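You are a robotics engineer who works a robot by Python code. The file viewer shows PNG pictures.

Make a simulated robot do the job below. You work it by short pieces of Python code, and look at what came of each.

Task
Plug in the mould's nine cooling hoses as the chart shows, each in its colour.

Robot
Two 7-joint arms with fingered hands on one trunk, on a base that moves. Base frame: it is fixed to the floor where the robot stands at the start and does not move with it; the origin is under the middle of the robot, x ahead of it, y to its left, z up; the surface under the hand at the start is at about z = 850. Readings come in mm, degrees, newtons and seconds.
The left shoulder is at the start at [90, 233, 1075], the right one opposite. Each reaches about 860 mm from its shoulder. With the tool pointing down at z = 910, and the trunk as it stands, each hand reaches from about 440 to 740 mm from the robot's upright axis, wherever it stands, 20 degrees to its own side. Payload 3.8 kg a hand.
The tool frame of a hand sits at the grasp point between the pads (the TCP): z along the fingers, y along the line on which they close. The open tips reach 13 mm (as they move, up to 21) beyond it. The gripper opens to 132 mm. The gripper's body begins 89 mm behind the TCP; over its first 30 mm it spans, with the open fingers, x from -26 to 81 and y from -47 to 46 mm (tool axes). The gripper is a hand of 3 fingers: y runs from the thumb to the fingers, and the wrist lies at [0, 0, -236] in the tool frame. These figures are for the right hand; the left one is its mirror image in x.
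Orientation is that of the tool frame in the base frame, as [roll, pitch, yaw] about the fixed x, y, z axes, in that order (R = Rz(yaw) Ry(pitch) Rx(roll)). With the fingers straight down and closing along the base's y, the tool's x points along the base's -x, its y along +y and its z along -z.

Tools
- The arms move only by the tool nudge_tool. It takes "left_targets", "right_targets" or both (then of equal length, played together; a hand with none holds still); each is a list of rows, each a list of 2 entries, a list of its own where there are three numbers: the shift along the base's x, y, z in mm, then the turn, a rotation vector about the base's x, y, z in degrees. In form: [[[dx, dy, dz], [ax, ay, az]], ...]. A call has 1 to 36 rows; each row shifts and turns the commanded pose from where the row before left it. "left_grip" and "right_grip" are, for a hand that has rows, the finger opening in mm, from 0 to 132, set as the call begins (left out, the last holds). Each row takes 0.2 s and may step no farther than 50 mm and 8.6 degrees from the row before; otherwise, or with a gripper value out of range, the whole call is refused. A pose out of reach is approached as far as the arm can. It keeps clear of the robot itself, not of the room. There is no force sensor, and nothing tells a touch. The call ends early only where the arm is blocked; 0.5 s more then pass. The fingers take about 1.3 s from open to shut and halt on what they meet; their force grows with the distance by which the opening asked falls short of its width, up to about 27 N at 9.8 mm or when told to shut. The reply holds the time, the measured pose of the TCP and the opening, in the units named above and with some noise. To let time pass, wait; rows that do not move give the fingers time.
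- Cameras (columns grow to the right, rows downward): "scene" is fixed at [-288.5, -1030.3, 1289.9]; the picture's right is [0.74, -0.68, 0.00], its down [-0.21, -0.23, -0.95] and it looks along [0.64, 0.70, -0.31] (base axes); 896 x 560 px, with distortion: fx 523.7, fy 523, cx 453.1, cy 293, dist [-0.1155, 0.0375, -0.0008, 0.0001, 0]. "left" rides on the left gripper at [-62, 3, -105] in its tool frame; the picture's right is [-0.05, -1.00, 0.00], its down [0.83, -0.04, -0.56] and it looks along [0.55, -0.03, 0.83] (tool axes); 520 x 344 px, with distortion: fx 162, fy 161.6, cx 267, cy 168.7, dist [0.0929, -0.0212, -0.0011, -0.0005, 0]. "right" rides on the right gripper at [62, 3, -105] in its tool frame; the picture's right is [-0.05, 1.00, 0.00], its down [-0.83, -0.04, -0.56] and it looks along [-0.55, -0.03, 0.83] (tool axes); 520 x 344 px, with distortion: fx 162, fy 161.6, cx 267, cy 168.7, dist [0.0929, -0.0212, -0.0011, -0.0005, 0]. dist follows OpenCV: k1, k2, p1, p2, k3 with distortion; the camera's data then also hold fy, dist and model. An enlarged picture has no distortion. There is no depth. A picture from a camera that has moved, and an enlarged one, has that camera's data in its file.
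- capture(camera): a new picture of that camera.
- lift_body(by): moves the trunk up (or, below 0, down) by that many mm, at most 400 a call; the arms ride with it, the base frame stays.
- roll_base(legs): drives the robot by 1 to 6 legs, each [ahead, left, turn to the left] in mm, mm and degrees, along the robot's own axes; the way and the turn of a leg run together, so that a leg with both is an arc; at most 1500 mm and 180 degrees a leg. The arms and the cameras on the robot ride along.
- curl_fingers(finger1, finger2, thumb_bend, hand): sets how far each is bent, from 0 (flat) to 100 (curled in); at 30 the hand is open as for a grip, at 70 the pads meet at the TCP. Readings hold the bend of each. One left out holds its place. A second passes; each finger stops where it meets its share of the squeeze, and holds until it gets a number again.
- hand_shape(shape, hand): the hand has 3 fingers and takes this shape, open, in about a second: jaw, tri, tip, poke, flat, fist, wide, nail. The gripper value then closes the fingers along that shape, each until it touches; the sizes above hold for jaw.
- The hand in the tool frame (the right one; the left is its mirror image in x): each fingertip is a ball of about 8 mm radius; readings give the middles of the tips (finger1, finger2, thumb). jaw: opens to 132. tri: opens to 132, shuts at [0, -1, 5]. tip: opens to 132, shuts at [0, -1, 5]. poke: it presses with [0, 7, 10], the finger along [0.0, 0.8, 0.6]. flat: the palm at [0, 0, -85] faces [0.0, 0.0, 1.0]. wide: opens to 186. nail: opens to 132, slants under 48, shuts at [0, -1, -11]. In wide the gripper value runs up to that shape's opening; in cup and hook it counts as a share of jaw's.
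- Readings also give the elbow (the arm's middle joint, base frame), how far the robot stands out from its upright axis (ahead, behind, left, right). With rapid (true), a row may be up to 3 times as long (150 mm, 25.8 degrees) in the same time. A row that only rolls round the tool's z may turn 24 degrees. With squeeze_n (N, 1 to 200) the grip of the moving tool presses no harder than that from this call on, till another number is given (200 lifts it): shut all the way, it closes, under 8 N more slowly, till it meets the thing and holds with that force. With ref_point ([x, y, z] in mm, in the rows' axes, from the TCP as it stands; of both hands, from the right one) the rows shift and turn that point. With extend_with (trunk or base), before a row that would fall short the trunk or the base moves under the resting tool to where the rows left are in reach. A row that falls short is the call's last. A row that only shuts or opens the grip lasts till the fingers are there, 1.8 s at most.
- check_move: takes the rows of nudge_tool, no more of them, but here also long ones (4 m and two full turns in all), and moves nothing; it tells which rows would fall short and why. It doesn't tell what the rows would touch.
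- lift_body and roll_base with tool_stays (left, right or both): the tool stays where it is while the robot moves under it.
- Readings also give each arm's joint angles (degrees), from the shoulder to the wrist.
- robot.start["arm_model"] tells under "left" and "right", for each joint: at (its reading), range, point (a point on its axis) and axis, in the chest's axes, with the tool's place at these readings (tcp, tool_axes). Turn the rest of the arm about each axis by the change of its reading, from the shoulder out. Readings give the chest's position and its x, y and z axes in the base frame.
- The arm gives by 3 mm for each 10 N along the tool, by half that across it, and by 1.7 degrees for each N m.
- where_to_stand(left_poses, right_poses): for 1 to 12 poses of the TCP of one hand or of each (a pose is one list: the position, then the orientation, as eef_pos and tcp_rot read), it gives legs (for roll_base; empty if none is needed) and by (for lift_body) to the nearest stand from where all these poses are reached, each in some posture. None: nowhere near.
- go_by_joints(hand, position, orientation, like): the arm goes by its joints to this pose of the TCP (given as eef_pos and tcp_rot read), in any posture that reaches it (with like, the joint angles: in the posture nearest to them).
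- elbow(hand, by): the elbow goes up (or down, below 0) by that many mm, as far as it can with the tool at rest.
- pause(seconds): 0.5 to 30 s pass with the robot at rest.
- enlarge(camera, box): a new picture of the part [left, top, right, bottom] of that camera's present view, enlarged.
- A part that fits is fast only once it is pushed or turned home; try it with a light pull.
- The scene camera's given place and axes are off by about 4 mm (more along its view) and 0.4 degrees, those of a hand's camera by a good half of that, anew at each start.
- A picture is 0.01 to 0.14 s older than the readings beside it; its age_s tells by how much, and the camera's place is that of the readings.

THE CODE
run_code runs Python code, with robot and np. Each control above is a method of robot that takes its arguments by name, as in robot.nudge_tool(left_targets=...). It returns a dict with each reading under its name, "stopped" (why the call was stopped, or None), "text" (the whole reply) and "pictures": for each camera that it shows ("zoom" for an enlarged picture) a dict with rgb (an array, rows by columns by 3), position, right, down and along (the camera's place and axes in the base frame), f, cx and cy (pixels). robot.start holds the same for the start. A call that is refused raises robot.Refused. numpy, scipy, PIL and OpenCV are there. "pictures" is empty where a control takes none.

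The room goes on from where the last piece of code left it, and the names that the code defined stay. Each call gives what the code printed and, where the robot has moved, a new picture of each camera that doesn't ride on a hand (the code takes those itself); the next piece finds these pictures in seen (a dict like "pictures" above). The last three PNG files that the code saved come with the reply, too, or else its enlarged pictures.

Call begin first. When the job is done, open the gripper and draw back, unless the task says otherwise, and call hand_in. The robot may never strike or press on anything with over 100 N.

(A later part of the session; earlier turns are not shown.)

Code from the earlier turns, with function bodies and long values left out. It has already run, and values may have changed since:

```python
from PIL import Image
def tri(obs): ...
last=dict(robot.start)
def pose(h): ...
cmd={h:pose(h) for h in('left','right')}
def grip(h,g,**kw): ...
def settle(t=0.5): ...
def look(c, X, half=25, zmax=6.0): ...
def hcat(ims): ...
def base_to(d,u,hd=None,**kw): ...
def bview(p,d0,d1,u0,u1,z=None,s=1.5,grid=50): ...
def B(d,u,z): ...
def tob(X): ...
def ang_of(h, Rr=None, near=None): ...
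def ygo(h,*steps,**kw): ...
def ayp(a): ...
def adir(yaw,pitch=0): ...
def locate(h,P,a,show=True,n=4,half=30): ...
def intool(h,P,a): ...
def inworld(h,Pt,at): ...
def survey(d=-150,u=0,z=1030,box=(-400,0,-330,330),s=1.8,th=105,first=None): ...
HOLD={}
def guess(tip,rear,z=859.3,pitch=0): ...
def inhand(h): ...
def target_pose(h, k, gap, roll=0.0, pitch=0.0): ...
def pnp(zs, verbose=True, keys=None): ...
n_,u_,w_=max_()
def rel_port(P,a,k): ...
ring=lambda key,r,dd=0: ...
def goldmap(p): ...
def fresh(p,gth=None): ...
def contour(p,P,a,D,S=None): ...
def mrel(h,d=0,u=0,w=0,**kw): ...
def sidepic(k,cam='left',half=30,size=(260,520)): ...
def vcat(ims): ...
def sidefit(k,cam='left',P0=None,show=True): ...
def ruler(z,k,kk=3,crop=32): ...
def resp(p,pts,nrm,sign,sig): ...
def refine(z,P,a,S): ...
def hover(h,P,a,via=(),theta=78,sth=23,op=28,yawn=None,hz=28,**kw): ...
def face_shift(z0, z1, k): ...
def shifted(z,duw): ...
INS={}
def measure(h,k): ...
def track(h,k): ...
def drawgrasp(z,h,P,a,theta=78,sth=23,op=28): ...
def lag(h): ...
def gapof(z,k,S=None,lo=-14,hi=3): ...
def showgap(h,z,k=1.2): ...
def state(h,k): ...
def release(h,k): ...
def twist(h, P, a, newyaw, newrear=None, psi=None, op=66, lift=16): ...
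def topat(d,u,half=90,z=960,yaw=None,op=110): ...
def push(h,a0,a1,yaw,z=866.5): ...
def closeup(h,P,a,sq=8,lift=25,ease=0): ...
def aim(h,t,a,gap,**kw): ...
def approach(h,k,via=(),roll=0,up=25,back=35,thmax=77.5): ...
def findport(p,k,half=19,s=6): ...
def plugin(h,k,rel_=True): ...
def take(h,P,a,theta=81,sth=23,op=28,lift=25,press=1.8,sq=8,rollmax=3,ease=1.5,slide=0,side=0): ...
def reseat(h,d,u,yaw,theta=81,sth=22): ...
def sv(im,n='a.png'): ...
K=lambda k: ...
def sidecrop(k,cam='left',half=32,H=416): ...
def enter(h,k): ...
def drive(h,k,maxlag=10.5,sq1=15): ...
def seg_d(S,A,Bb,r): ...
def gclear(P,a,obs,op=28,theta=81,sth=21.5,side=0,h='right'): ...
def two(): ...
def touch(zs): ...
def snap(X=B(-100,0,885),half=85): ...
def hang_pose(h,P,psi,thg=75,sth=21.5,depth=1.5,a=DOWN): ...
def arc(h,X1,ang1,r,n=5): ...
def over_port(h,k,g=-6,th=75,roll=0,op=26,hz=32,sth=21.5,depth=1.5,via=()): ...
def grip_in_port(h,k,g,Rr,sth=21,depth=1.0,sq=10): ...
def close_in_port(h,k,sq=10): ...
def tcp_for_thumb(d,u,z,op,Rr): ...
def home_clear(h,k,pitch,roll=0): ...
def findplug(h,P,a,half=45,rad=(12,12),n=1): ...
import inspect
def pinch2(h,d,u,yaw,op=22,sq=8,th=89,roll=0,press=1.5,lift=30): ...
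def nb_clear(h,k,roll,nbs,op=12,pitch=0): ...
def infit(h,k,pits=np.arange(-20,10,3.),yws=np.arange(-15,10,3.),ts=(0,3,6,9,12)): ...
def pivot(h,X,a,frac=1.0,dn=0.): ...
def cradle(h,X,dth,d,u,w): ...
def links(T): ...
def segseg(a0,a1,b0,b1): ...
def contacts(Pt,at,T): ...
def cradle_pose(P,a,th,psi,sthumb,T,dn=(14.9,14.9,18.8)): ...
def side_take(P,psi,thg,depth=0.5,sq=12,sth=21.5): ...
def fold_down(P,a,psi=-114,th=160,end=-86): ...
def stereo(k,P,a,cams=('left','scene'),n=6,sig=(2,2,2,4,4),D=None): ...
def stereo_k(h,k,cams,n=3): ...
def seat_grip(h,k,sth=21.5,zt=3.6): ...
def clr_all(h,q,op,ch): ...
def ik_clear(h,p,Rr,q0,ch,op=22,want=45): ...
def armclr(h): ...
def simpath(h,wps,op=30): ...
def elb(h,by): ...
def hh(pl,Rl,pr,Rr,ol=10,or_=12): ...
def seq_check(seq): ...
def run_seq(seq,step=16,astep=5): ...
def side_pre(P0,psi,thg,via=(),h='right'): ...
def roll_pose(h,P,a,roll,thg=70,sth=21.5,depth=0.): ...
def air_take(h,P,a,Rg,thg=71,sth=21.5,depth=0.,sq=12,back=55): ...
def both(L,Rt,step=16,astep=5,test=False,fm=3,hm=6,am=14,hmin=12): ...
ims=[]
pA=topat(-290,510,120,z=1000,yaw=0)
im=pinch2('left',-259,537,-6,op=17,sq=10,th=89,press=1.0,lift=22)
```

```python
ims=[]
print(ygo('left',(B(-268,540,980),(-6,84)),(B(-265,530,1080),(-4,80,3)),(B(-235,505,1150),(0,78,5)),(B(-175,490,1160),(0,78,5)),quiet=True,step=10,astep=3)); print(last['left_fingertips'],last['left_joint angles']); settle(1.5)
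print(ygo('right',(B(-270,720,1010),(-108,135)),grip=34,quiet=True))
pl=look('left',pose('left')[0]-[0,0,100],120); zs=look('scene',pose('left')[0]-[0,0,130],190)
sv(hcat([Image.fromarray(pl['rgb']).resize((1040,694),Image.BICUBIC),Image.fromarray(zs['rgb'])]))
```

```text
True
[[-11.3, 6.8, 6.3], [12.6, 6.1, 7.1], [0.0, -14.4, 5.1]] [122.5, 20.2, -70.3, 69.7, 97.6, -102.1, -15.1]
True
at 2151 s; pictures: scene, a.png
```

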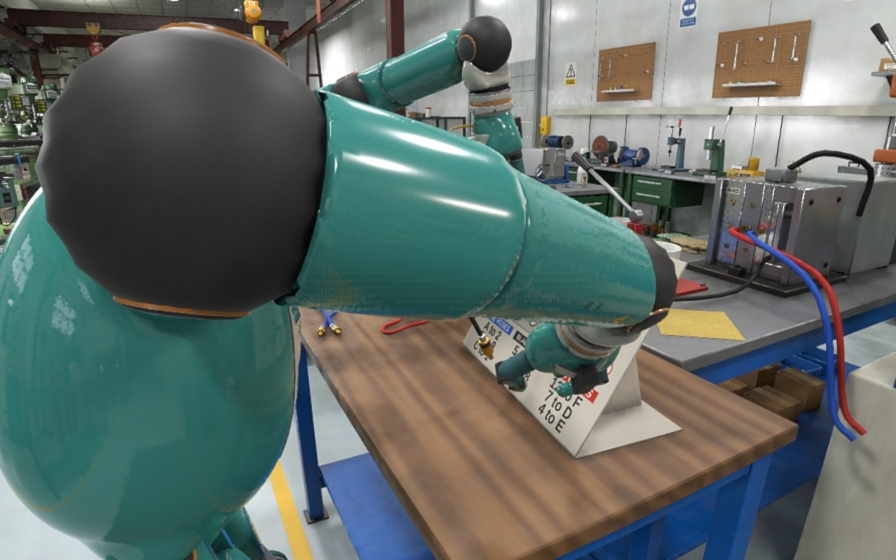

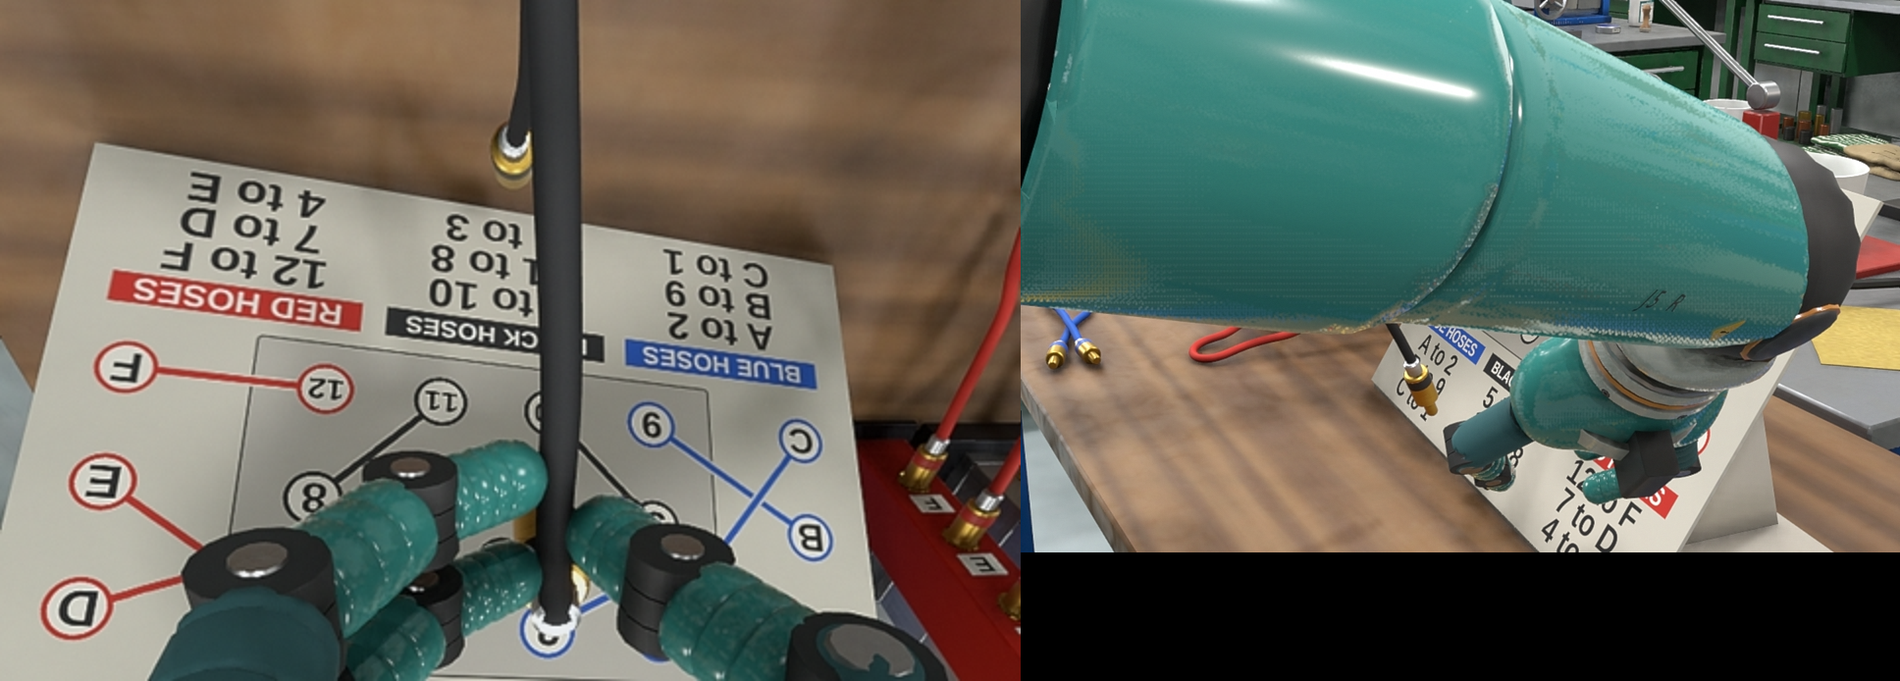

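```python
ims=[]
print(ygo('right',(B(-290,780,1060),(-90,115)),quiet=True))
for st in ((B(-235,490,1120),(-30,80,3)),(B(-240,480,1000),(-50,86)),(B(-250,485,925),(-50,89)),(B(-275,478,900),(-50,89)),(B(-300,455,870),(-50,89))):
    if not ygo('left',st,quiet=True,step=10,astep=4,fm=-1): break
    if st[0][2]<1010: ims.append(Image.fromarray(look('left',pose('left')[0]-[0,0,20],70)['rgb']).rotate(180))
sv(hcat(ims))
```

```text
True
at 2170 s; pictures: scene, a.png
```

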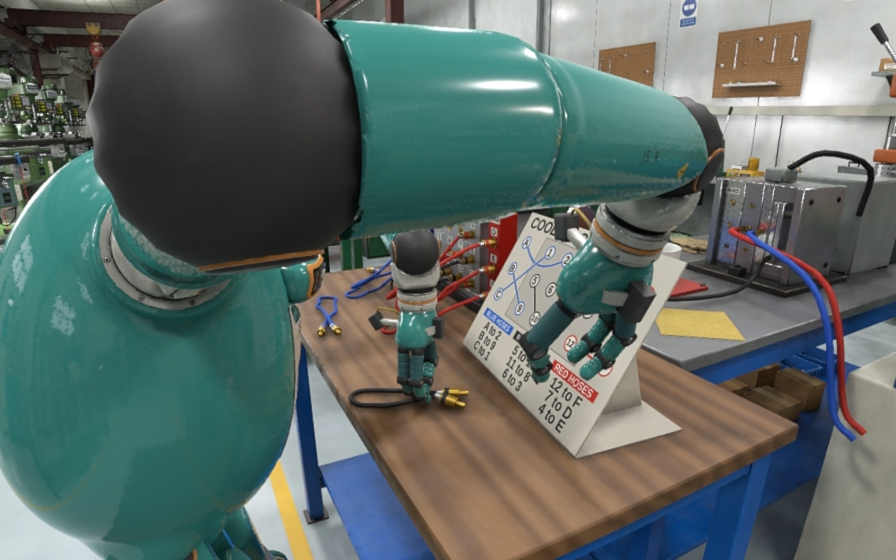

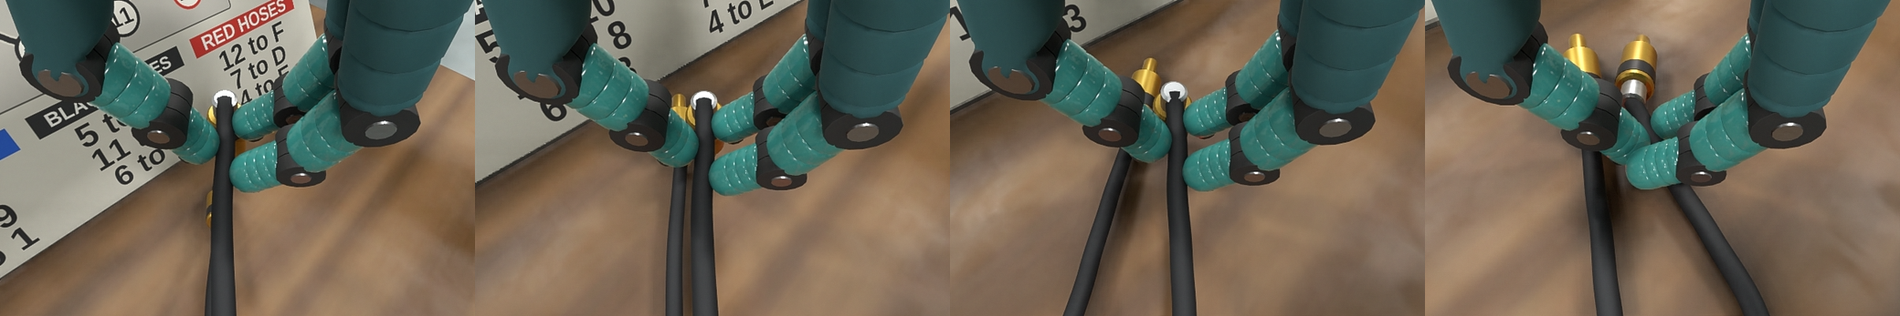

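```python
print(ygo('left',(B(-290,450,930),(-50,89)),(B(-270,460,985),(-50,100)),quiet=True,step=15,grip=90,squeeze_n=200)); settle()
pA=look('left',B(-300,440,859),110); bview(pA,-420,-200,320,580,z=858,s=3.2,grid=20).save('a.png')
```

```text
True
at 2174 s; pictures: scene, a.png
```

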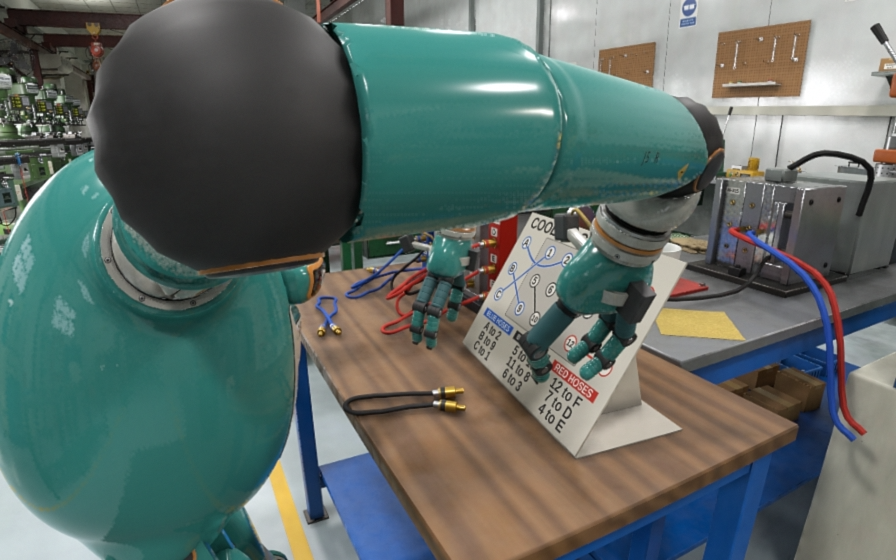

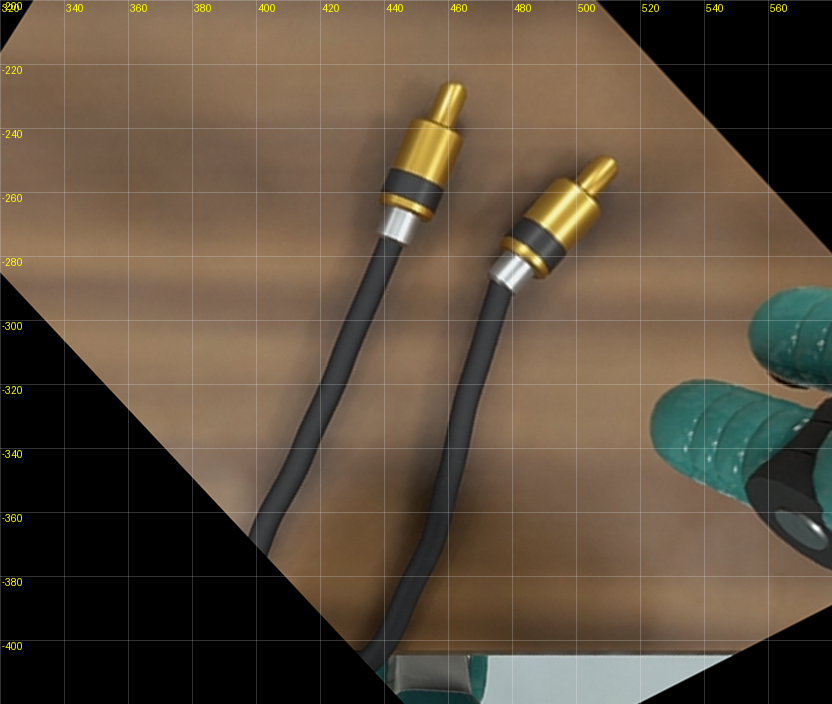

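```python
im=pinch2('left',-289.8,436.6,-24,op=17,sq=10,th=89,press=1.0,lift=26); sv(im); print(last['left_joint angles'])
```

```text
standing [-1.2  0.3  0.5]
at [-0.4 -0.5 -0.4] err [-0.4 -0.5  0.6] [859.3 860.  860.5]
left open 7.5 [[-11.8, 12.4, 4.3], [11.8, 11.6, 4.9], [0.0, -12.0, 2.9]]
[[-11.5, 7.5, 6.2], [11.9, 7.1, 6.8], [0.4, -15.5, 5.0]] [860.  859.8 861.3] [-1.8 -0.5  2.1]
[[-12.0, 8.5, 7.2], [11.9, 7.1, 6.8], [-0.1, -14.0, 5.2]]
[93.2, 28.1, -81.7, 107.7, 83.4, -81.4, -15.7]
at 2184 s; pictures: scene, a.png
```

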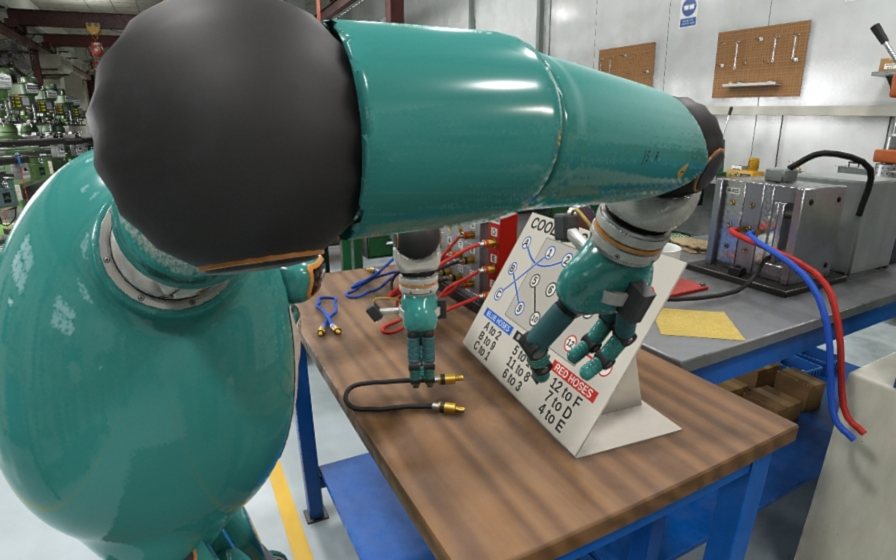

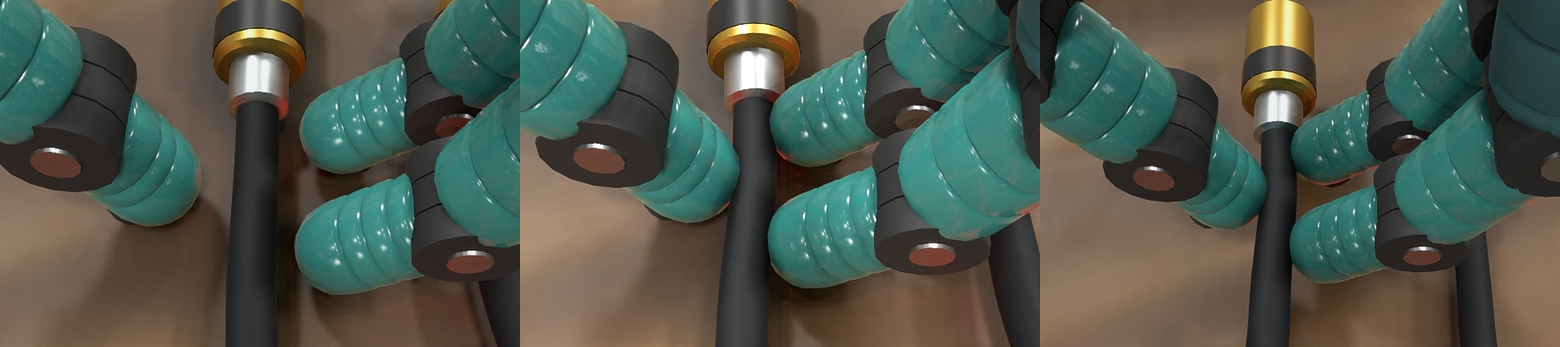

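```python
print(ygo('left',(B(-275,450,980),(-20,85)),(B(-255,470,1080),(-10,81,3)),(B(-225,485,1150),(0,78,5)),(B(-170,490,1165),(0,78,5)),quiet=True,step=10,astep=3)); print(last['left_fingertips'],last['left_joint angles']); settle(1.5)
pl=look('left',pose('left')[0]-[0,0,100],120); zs=look('scene',pose('left')[0]-[0,0,130],190)
sv(hcat([Image.fromarray(pl['rgb']).resize((1040,694),Image.BICUBIC),Image.fromarray(zs['rgb'])]))
```

```text
True
[[-12.0, 8.5, 7.2], [11.9, 7.1, 6.8], [0.4, -14.5, 5.5]] [123.3, 20.0, -70.2, 68.1, 97.7, -102.5, -16.1]
at 2201 s; pictures: scene, a.png
```

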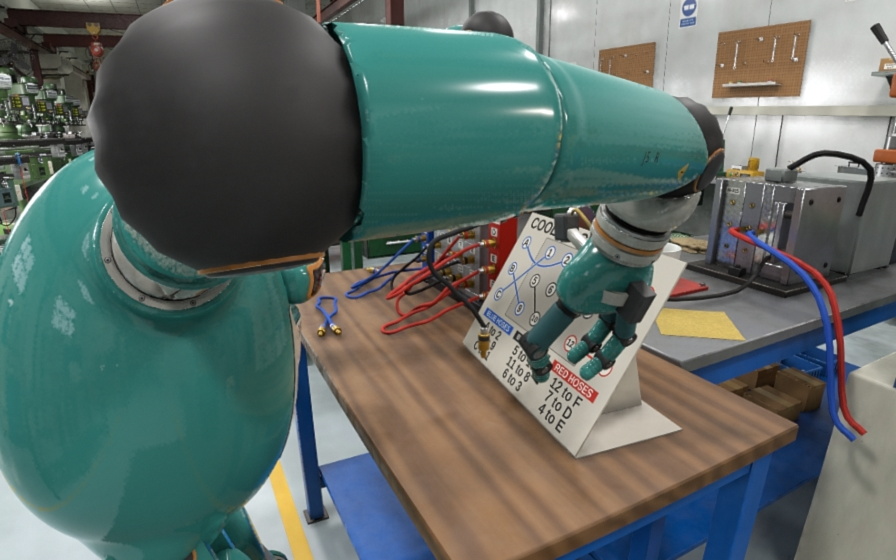

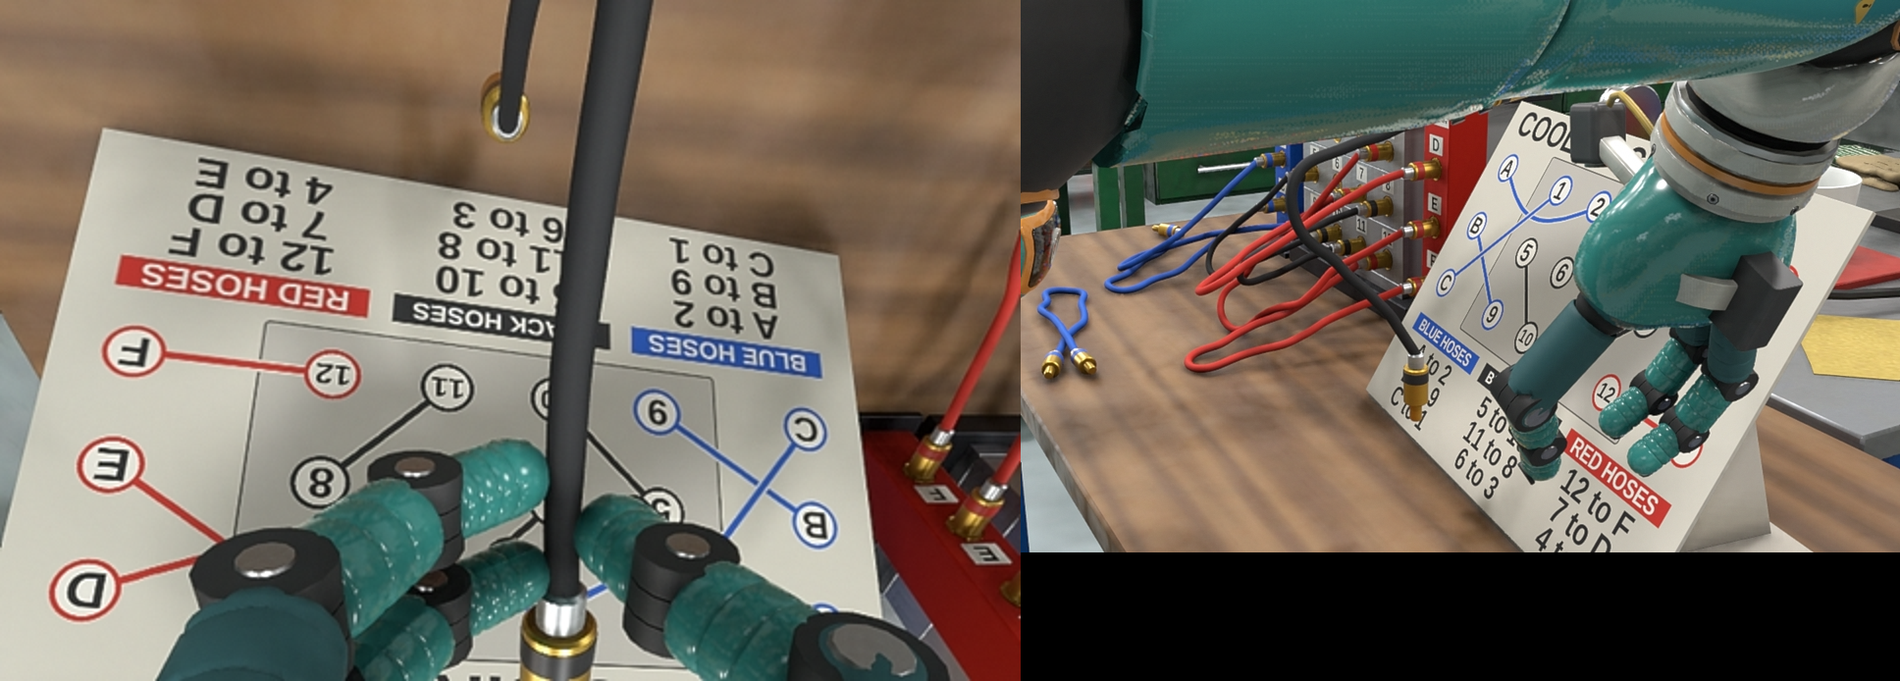

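```python
k=1936/1900; X,res=tri([(pl,np.array([508*k/2,120*k/2])),(zs,np.array([1415*k-1040,355*k]))]); print(tob(X),res)
P0=X-[0,0,37]
r=side_pre(P0,-114,70,via=[(B(-270,700,1020),(-105,130))])
if r:
    P,a,im0,sc=r; print(tob(P),sc)
    if sc>0.18 and a[2]<-0.97:
        im=side_take(P,-114,70,depth=0.0,sq=12); sv(hcat([im0,im]))
    else: sv(im0)
```

```text
[-206.7  488.6  980.3] [3.8 3.8]
right [ 215.2 -554.8  991.6] [-179.5  -70.4   50.2] e [-1.  -0.4  0.2] [ 0.4 -0.1 -0.4] open 34.7 q [36.5, 90.5, -50.5, 128.5, 165.0, -13.5, -3.4]
plug [-204.5  486.4  939.5] [-0. -0. -1.] [0.265, 0.265, 0.265, 0.265]
[-205.6  489.2  942.4] 0.2650043580240975
plug [-205.2  487.6  940.7] [-98.8 -89.2] scores [0.251, 0.251, 0.251]
plug [-204.2  486.8  941.3] [-122.8  -89.4] scores [0.247, 0.247]
 off [1.6 1.7 9.8]
plug [-205.5  486.6  940.6] [-122.3  -89.4] scores [0.249, 0.249]
 off [-2.6  0.5  1.5]
plug [-205.9  486.6  940.2] [-126.8  -89.5] scores [0.248, 0.248]
 off [-0.9 -2.3  1.1]
plug [-205.2  486.6  941.5] [-116.3  -89.3] scores [0.248, 0.248]
 off [0.4 1.2 0.2]
in hand P [-21.5   1.1  14.1] theta 70.8 side -0.0 s [34.8 11.9 23.2] rad [22.5 22.8 25.7] lat [-8.  14.6  6.2]
right open 11.7 [[11.6, 14.0, 4.6], [-13.0, 14.9, 4.5], [0.2, -13.6, 3.3]]
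11.3 [[11.4, 13.4, 5.0], [-13.0, 14.9, 4.5], [-0.3, -13.6, 4.2]] [55.1, 79.5, -68.5, 126.0, 135.7, -3.4, 25.1]
plug [-205.8  485.1  941.6] [126.3 -82.8] scores [0.27, 0.27, 0.27]
in hand P [-21.    0.   15.1] theta 66.7 side -6.3 s [35.  13.1 21.7] rad [10.3 15.  16.2] lat [-20.8  25.6   6.1]
at 2217 s; pictures: scene, a.png
```

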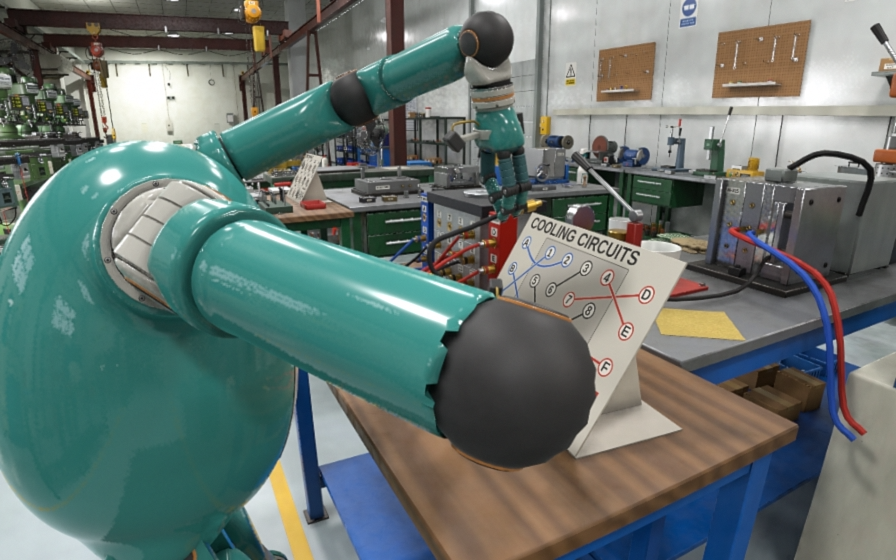

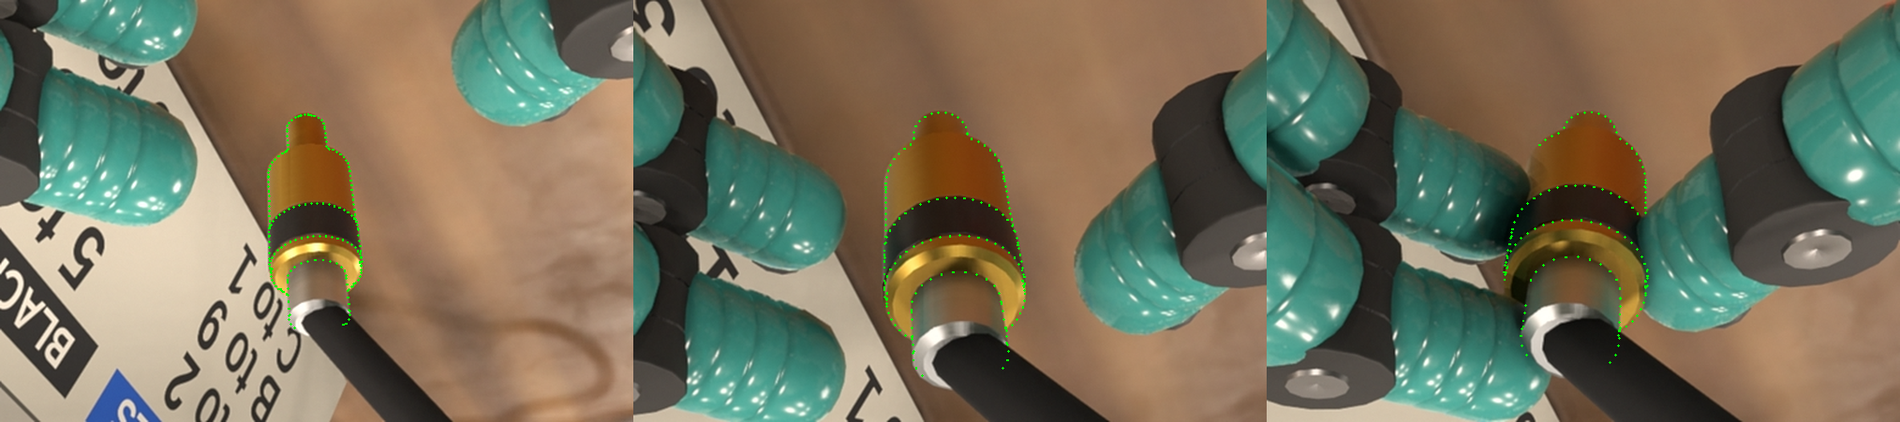

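```python
_both=inspect.getsource(both).replace("return okk and min(last['left_opening'],last['right_opening'])>5","return okk and last['right_opening']>5"); exec(_both)
ims=[]
steps=(((B(-205,420,1140),(0,80,3)),(B(-210,495,990),(-82,130))),((B(-235,370,1115),(0,84,0)),(B(-205,495,1020),(-45,100))),((B(-245,350,1100),(0,86,0)),(B(-205,492,1045),(-12,76))))
for i,(L,Rt) in enumerate(steps):
    if not both(L,Rt,step=10,astep=4): break
    if i>0: ims.append(inhand('right')); snap(B(-270,420,1060),140)
    if abs(np.degrees(np.arccos(HOLD['right'][1][2]))-67)>8: break
sv(vcat([hcat(ims[:2]),hcat(ims[2:]+[Image.fromarray(look('left',pose('left')[0]+20*n_,55)['rgb']).rotate(180)])]) if len(ims)>2 else hcat(ims)); print(last['left_fingertips'])
```

```text
hands 47  True
hands 17  True
plug [-192.4  510.   999.2] [-52.6 -34.6] scores [0.256, 0.255, 0.255]
in hand P [-21.6  -1.7  15.2] theta 65.7 side -6.3 s [35.7 14.1 22.5] rad [12.1 16.4 14.5] lat [-21.3  22.    4.6]
hands 20  True
plug [-180.3  498.6 1033.6] [-18.3 -10.6] scores [0.257, 0.257, 0.257]
in hand P [-22.2  -1.2  17.2] theta 65.6 side -6.1 s [37.  15.3 23.8] rad [11.1 16.5 15.3] lat [-14.9  27.8  10.2]
[[-12.6, 8.8, 7.3], [12.6, 5.8, 6.2], [0.4, -14.5, 5.5]]
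at 2227 s; pictures: scene, a.png
```

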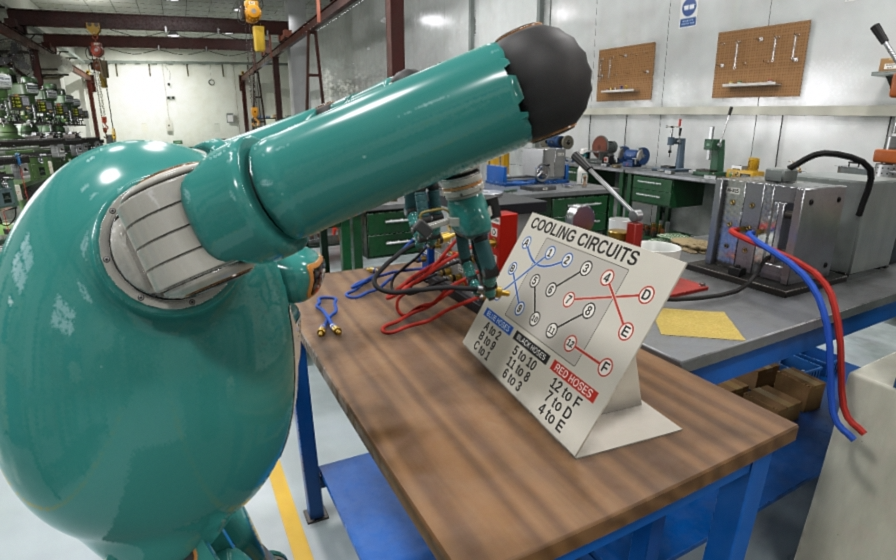

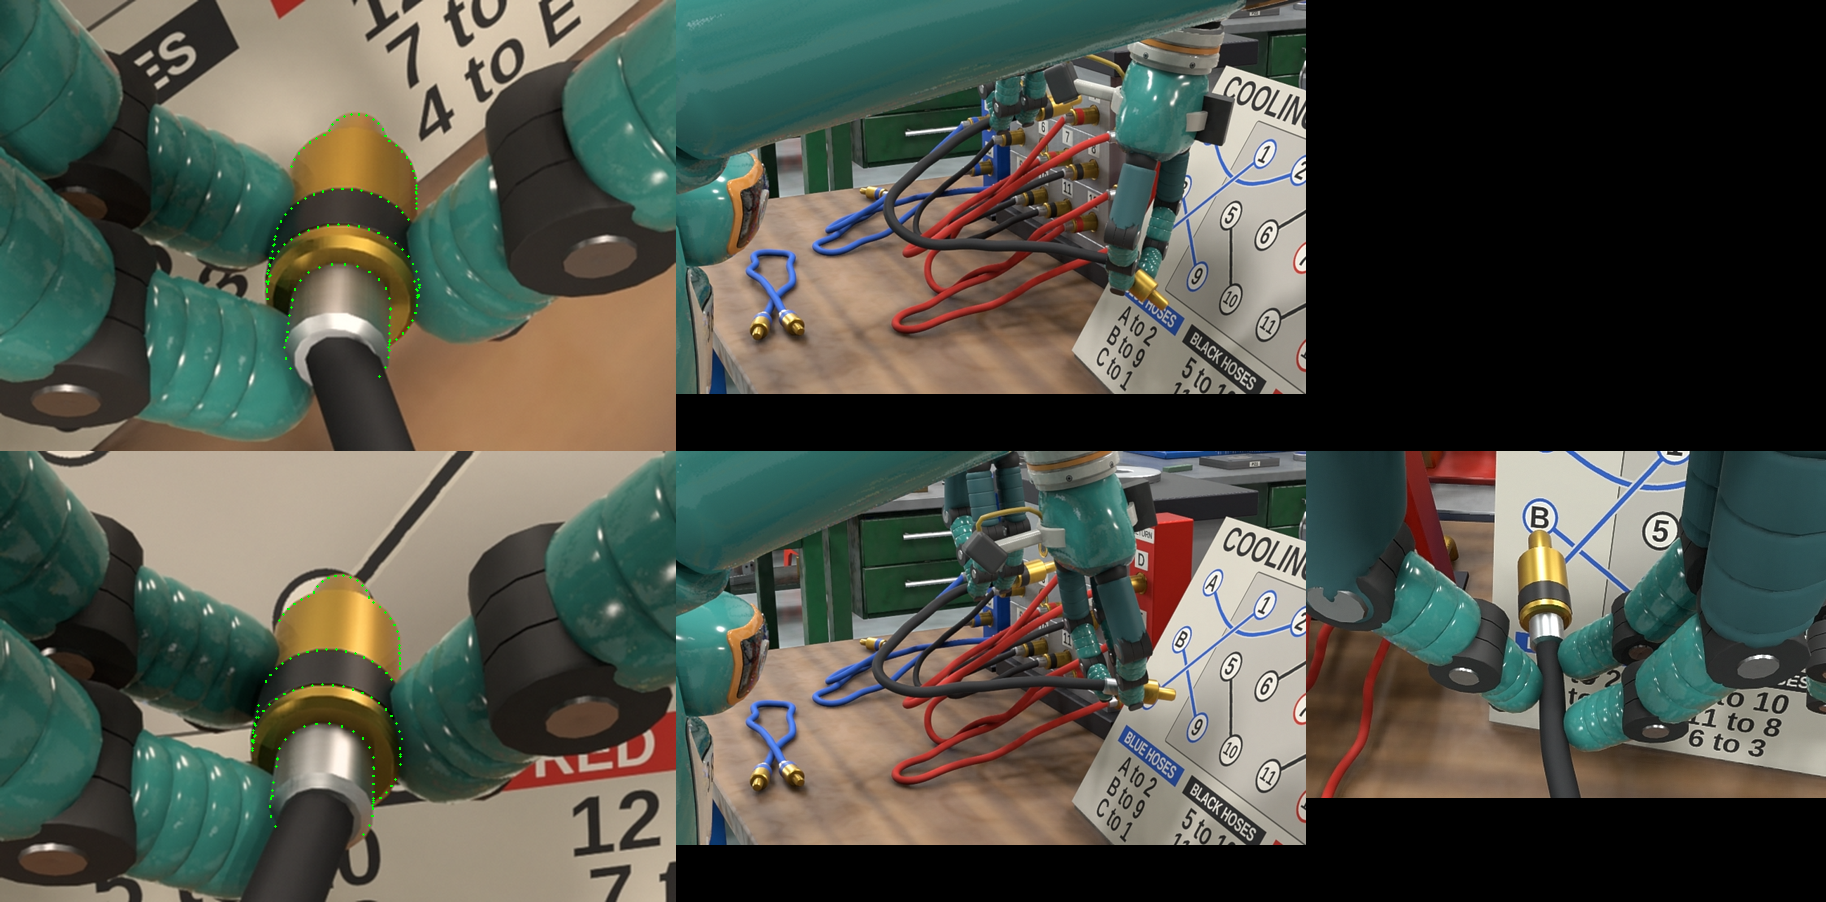

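```python
base_to(-640,-60); settle(); ims=[inhand('right')]; print(tob(cmd['left'][0]),tob(cmd['right'][0]),last['left_fingertips'])
print(home_clear('right','6',0),nb_clear('right','6',0,['5','7','10']),nb_clear('right','6',0,['5','7'],27))
p1,R1=target_pose('right','6',28,0,0); an=ang_of('right',R1,near=0); print(tob(p1),an)
pre=p1-35*n_+25*w_; dl=-140*u_-40*n_+55*w_
okk=both((pre+dl,(0,86,0)),(pre,tuple(an)),step=12,astep=4)
if okk: okk=both((p1+dl,(0,86,0)),(p1,tuple(an)),step=10,astep=4)
if okk:
    settle(); INS['pitch']=0; t,a,z,im=measure('right','6'); ims.append(im)
snap(B(-120,-80,990),140); sv(hcat(ims)); print(last['left_joint angles'],last['right_joint angles'])
```

```text
base [-636.9  -64.4] -14.8 [455.0, 280.0, 402.0, 434.0]
plug [-186.1   34.  1034.3] [-19.2 -10.7] scores [0.258, 0.255, 0.255]
in hand P [-21.2  -2.1  17. ] theta 65.6 side -6.3 s [36.1 14.4 22.9] rad [11.9 17.4 14.4] lat [-12.7  27.1  11.8]
[-250.8 -116.6 1099.3] [-209.6   26.1 1045.8] [[-12.6, 8.8, 7.3], [12.6, 5.8, 6.2], [0.4, -14.5, 5.5]]
{'finger': {'body': (5.9, 12)}, 'hand': {}} {'5': array([20. , 22.7]), '7': array([16. , 21.8]), '10': array([42.2, 46. ])} {'5': array([15.1, 17.3]), '7': array([10.9, 17.1])}
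[-68.4 -29.2 980.5] [ 6.3 65.4 -0. ]
hands 37  True
hands 44  True
tip [-28.5  -0.5  -0.8] ang [-0.2  0.4] port off [0.1 0.3] score 0.247 theta 65.7 s [36.2 14.5 23. ]
[98.7, 44.8, -69.5, 82.1, 92.9, -94.0, -31.7] [105.7, 41.1, -90.8, 91.4, 78.3, -66.3, -18.6]
at 2248 s; pictures: scene, a.png
```

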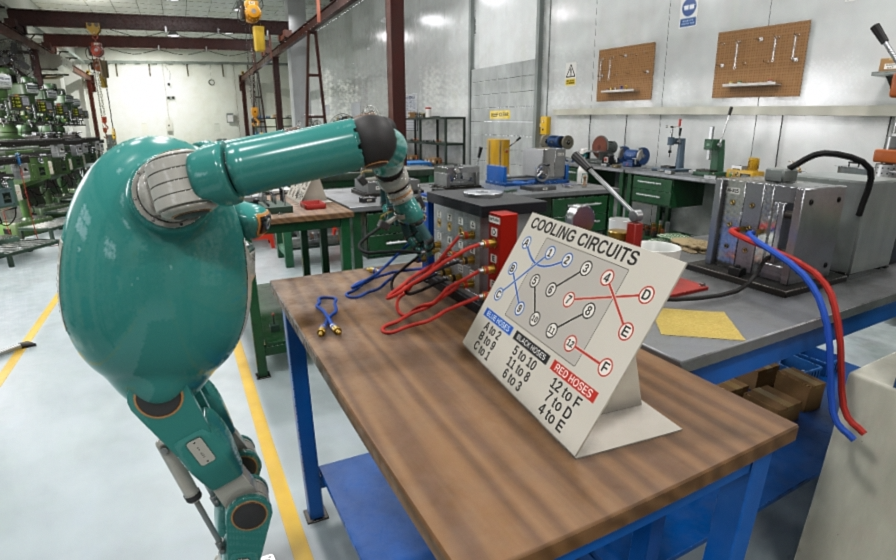

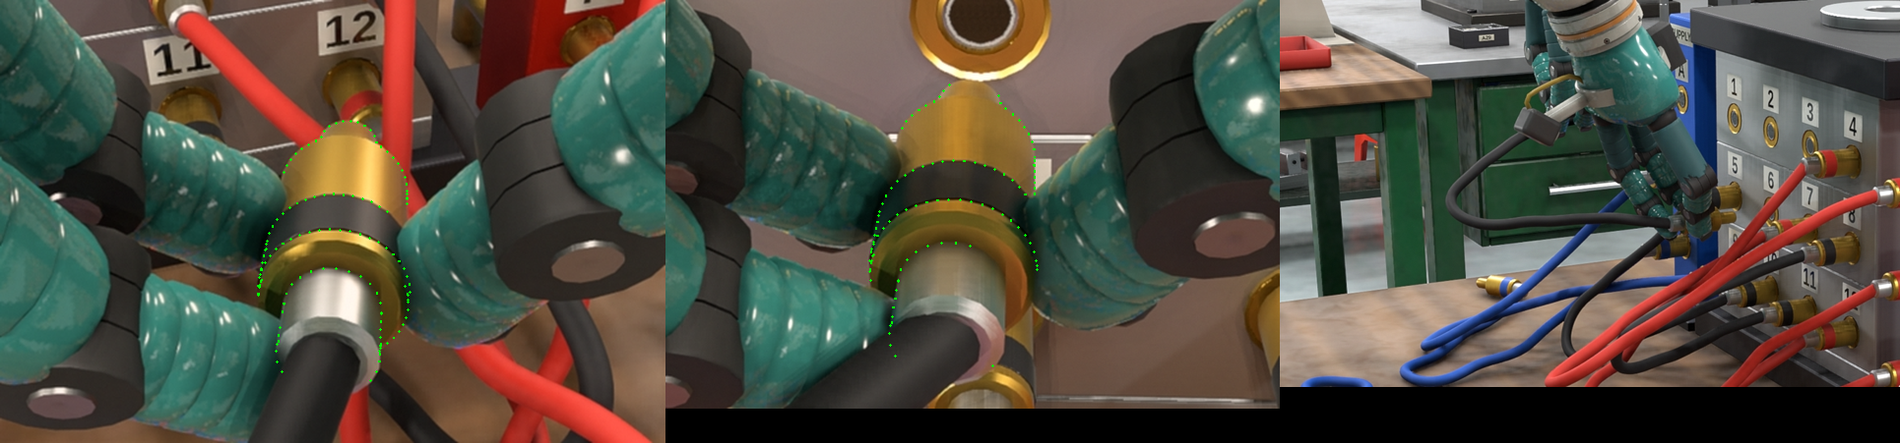

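```python
mrel('left',16,4,-4,step=6)
aim('right',t,a,20); settle(); t,a,z,im2=measure('right','6'); INS['t']=t; INS['a']=a
im=plugin('right','6'); sv(im); print(last['left_fingertips'])
```

```text
tip [-20.2  -0.5  -0.5] ang [-0.  -0.3] port off [-0.2  1.9] score 0.239 theta 65.7 s [36.4 14.7 23.2]
track tip [-3.7  0.3  0.7] ang [ 0.1 -0.5] match 0.95
track tip [ 6.3 -0.3  0.6] ang [ 0.1 -0.5] match 0.87
  gap -9.9 tilt [-0.1 -3.3] 0.225 lag [ 2.6  0.7 -2. ] open 11.2
track tip [11.6 -0.  -0.3] ang [ 0.3 -0.8] match 0.83
  gap -5.3 tilt [ 0.5 -4.6] 0.216 lag [ 4.   1.  -0.4] open 11.3
right open 11.8 [[11.7, 12.6, 4.2], [-13.0, 14.9, 4.5], [0.2, -11.8, 3.0]]
track tip [11.1 -0.3  0.4] ang [ 0.2 -0.9] match 0.84
  gap -5.8 tilt [ 0.3 -5.4] 0.237 lag [ 5.6  1.5 -0.1] open 11.8
right open 11.9 [[11.7, 12.6, 4.2], [-13.0, 14.9, 4.5], [0.2, -11.8, 3.0]]
track tip [12.9 -0.1 -0.7] ang [ 0.2 -1.1] match 0.85
  gap -4.9 tilt [-0.1 -5.5] 0.234 lag [ 9.2 -0.4 -0.4] open 12.3
track tip [13.1 -0.2 -0.7] ang [ 0.3 -1. ] match 0.85
  gap -4.9 tilt [-0.2 -5.5] 0.234 lag [ 9.7  1.4 -0. ] open 12.6
track tip [14.  -0.1 -0.9] ang [ 0.3 -1.1] match 0.85
  gap -4.2 tilt [-0.1 -5.2] 0.238 lag [10.2  0.4  0.1] open 12.7
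track tip [18.4  0.1 -1.9] ang [ 0.4 -1.1] match 0.84
  gap 0.1 tilt [-0.1 -4.4] 0.236 lag [ 8.2 -0.5  0.6] open 12.4
track tip [18.7  0.1 -1.9] ang [ 0.4 -1.2] match 0.84
  gap 0.1 tilt [ 0.  -4.5] 0.235 lag [10.1 -0.5  0.6] open 12.4
track tip [15.5  0.5  0.3] ang [ 0.1 -0.4] match 0.85
  gap -1.2 tilt [ 0.4 -4.3] 0.229 lag [-2.3 -0.4 -0.4] open 11.8
pull: moved [ 0.1 -0.1  0.3]
right open 28.9 [[11.9, 21.7, 4.1], [-12.7, 22.3, 5.0], [0.2, -23.2, 4.5]]
SEATED gap -0.8 [-0.9 -4. ] 0.209 match 0.89
[[-12.6, 8.8, 7.3], [12.5, 4.6, 6.0], [0.4, -14.5, 5.5]]
at 2264 s; pictures: scene, a.png
```

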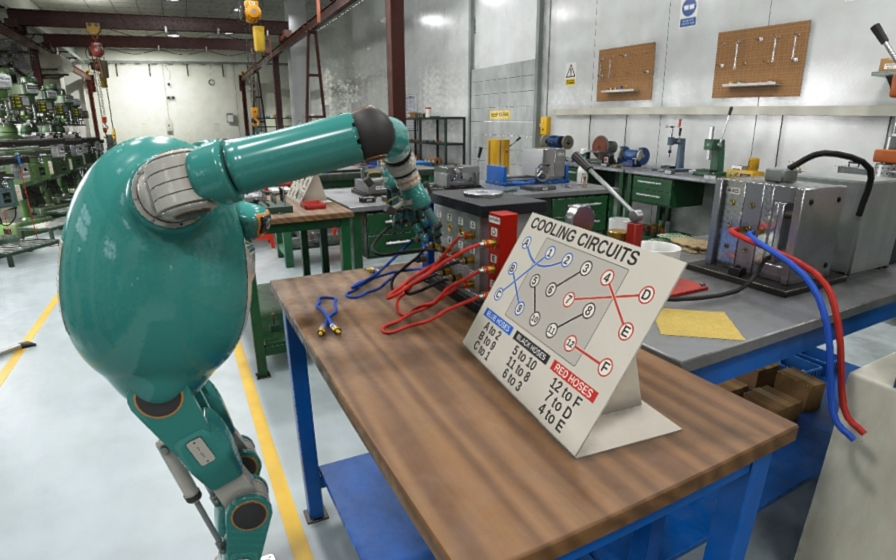

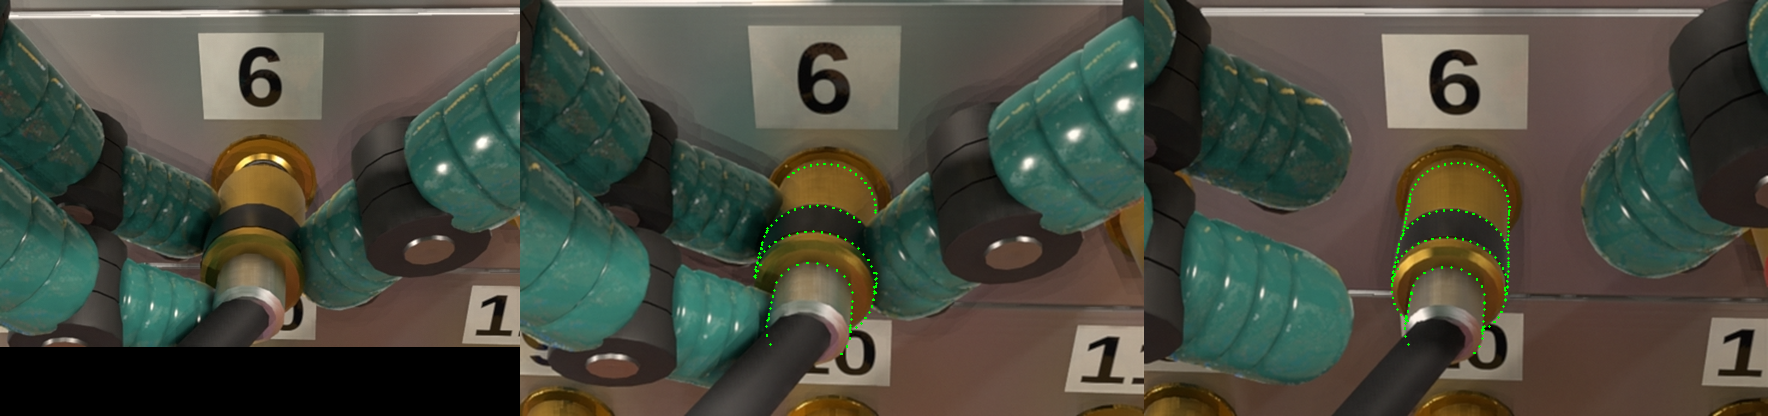

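```python
print(ygo('right',(cmd['right'][0]-20*n_+55*w_+10*u_,None),(B(-150,120,1130),(20,70)),(B(-170,250,1110),(55,68)),quiet=True,step=25,grip=110))
a0=adir(0,3); P,a,im,z=locate('left',pose('left')[0]+54*a0-[0,0,4],a0,n=6); HOLD['left']=intool('left',P,a); ims=[im]
print(ygo('left',(B(-100,-90,1070),(0,86)),(B(-110,-10,1065),(0,86)),(B(-110,28,1040),(0,86)),quiet=True,step=10,astep=3)); settle(0.8); print(last['left_fingertips'])
sv(ims[0],'b.png')
INS.pop('zl',None); INS['pitch']=0
P,a,im,z=locate('left',*inworld('left',*HOLD['left']),n=4); HOLD['left']=intool('left',P,a)
t,a,im=stereo_k('left','3',('left','right','scene')); sv(im)
```

```text
True
plug [ -35.2 -165.4 1042.2] [ 1.9 49.5] scores [0.071, 0.053, 0.049, 0.049, 0.044, 0.043]
in hand P [54.7 -0.8 -5.8] theta 135.5 side -1.5 s [56.7 38.1 45.7] rad [39.6 22.2 34.2] lat [78.1 78.4 64.1]
True
[[-11.9, 6.8, 7.4], [12.4, 7.2, 7.1], [0.4, -14.5, 5.5]]
plug [ -43.9   24.6 1039.2] [-7.  50.9] scores [0.088, 0.084, 0.055, 0.048]
in hand P [64.5 -4.4  6.3] theta 136.9 side 4.1 s [51.9 35.2 43.7] rad [57.1 40.1 47.9] lat [74.3 69.  80.6]
left port off [-3.3  0.3]
right shift [-2.7 -2.2] 0.85
scene port off [0.8 0.8]
tip [-30.5  -7.3   5.2] [ 8.1 28.4] [0.036, 0.069, 0.065]
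at 2274 s; pictures: scene, b.png, a.png
```

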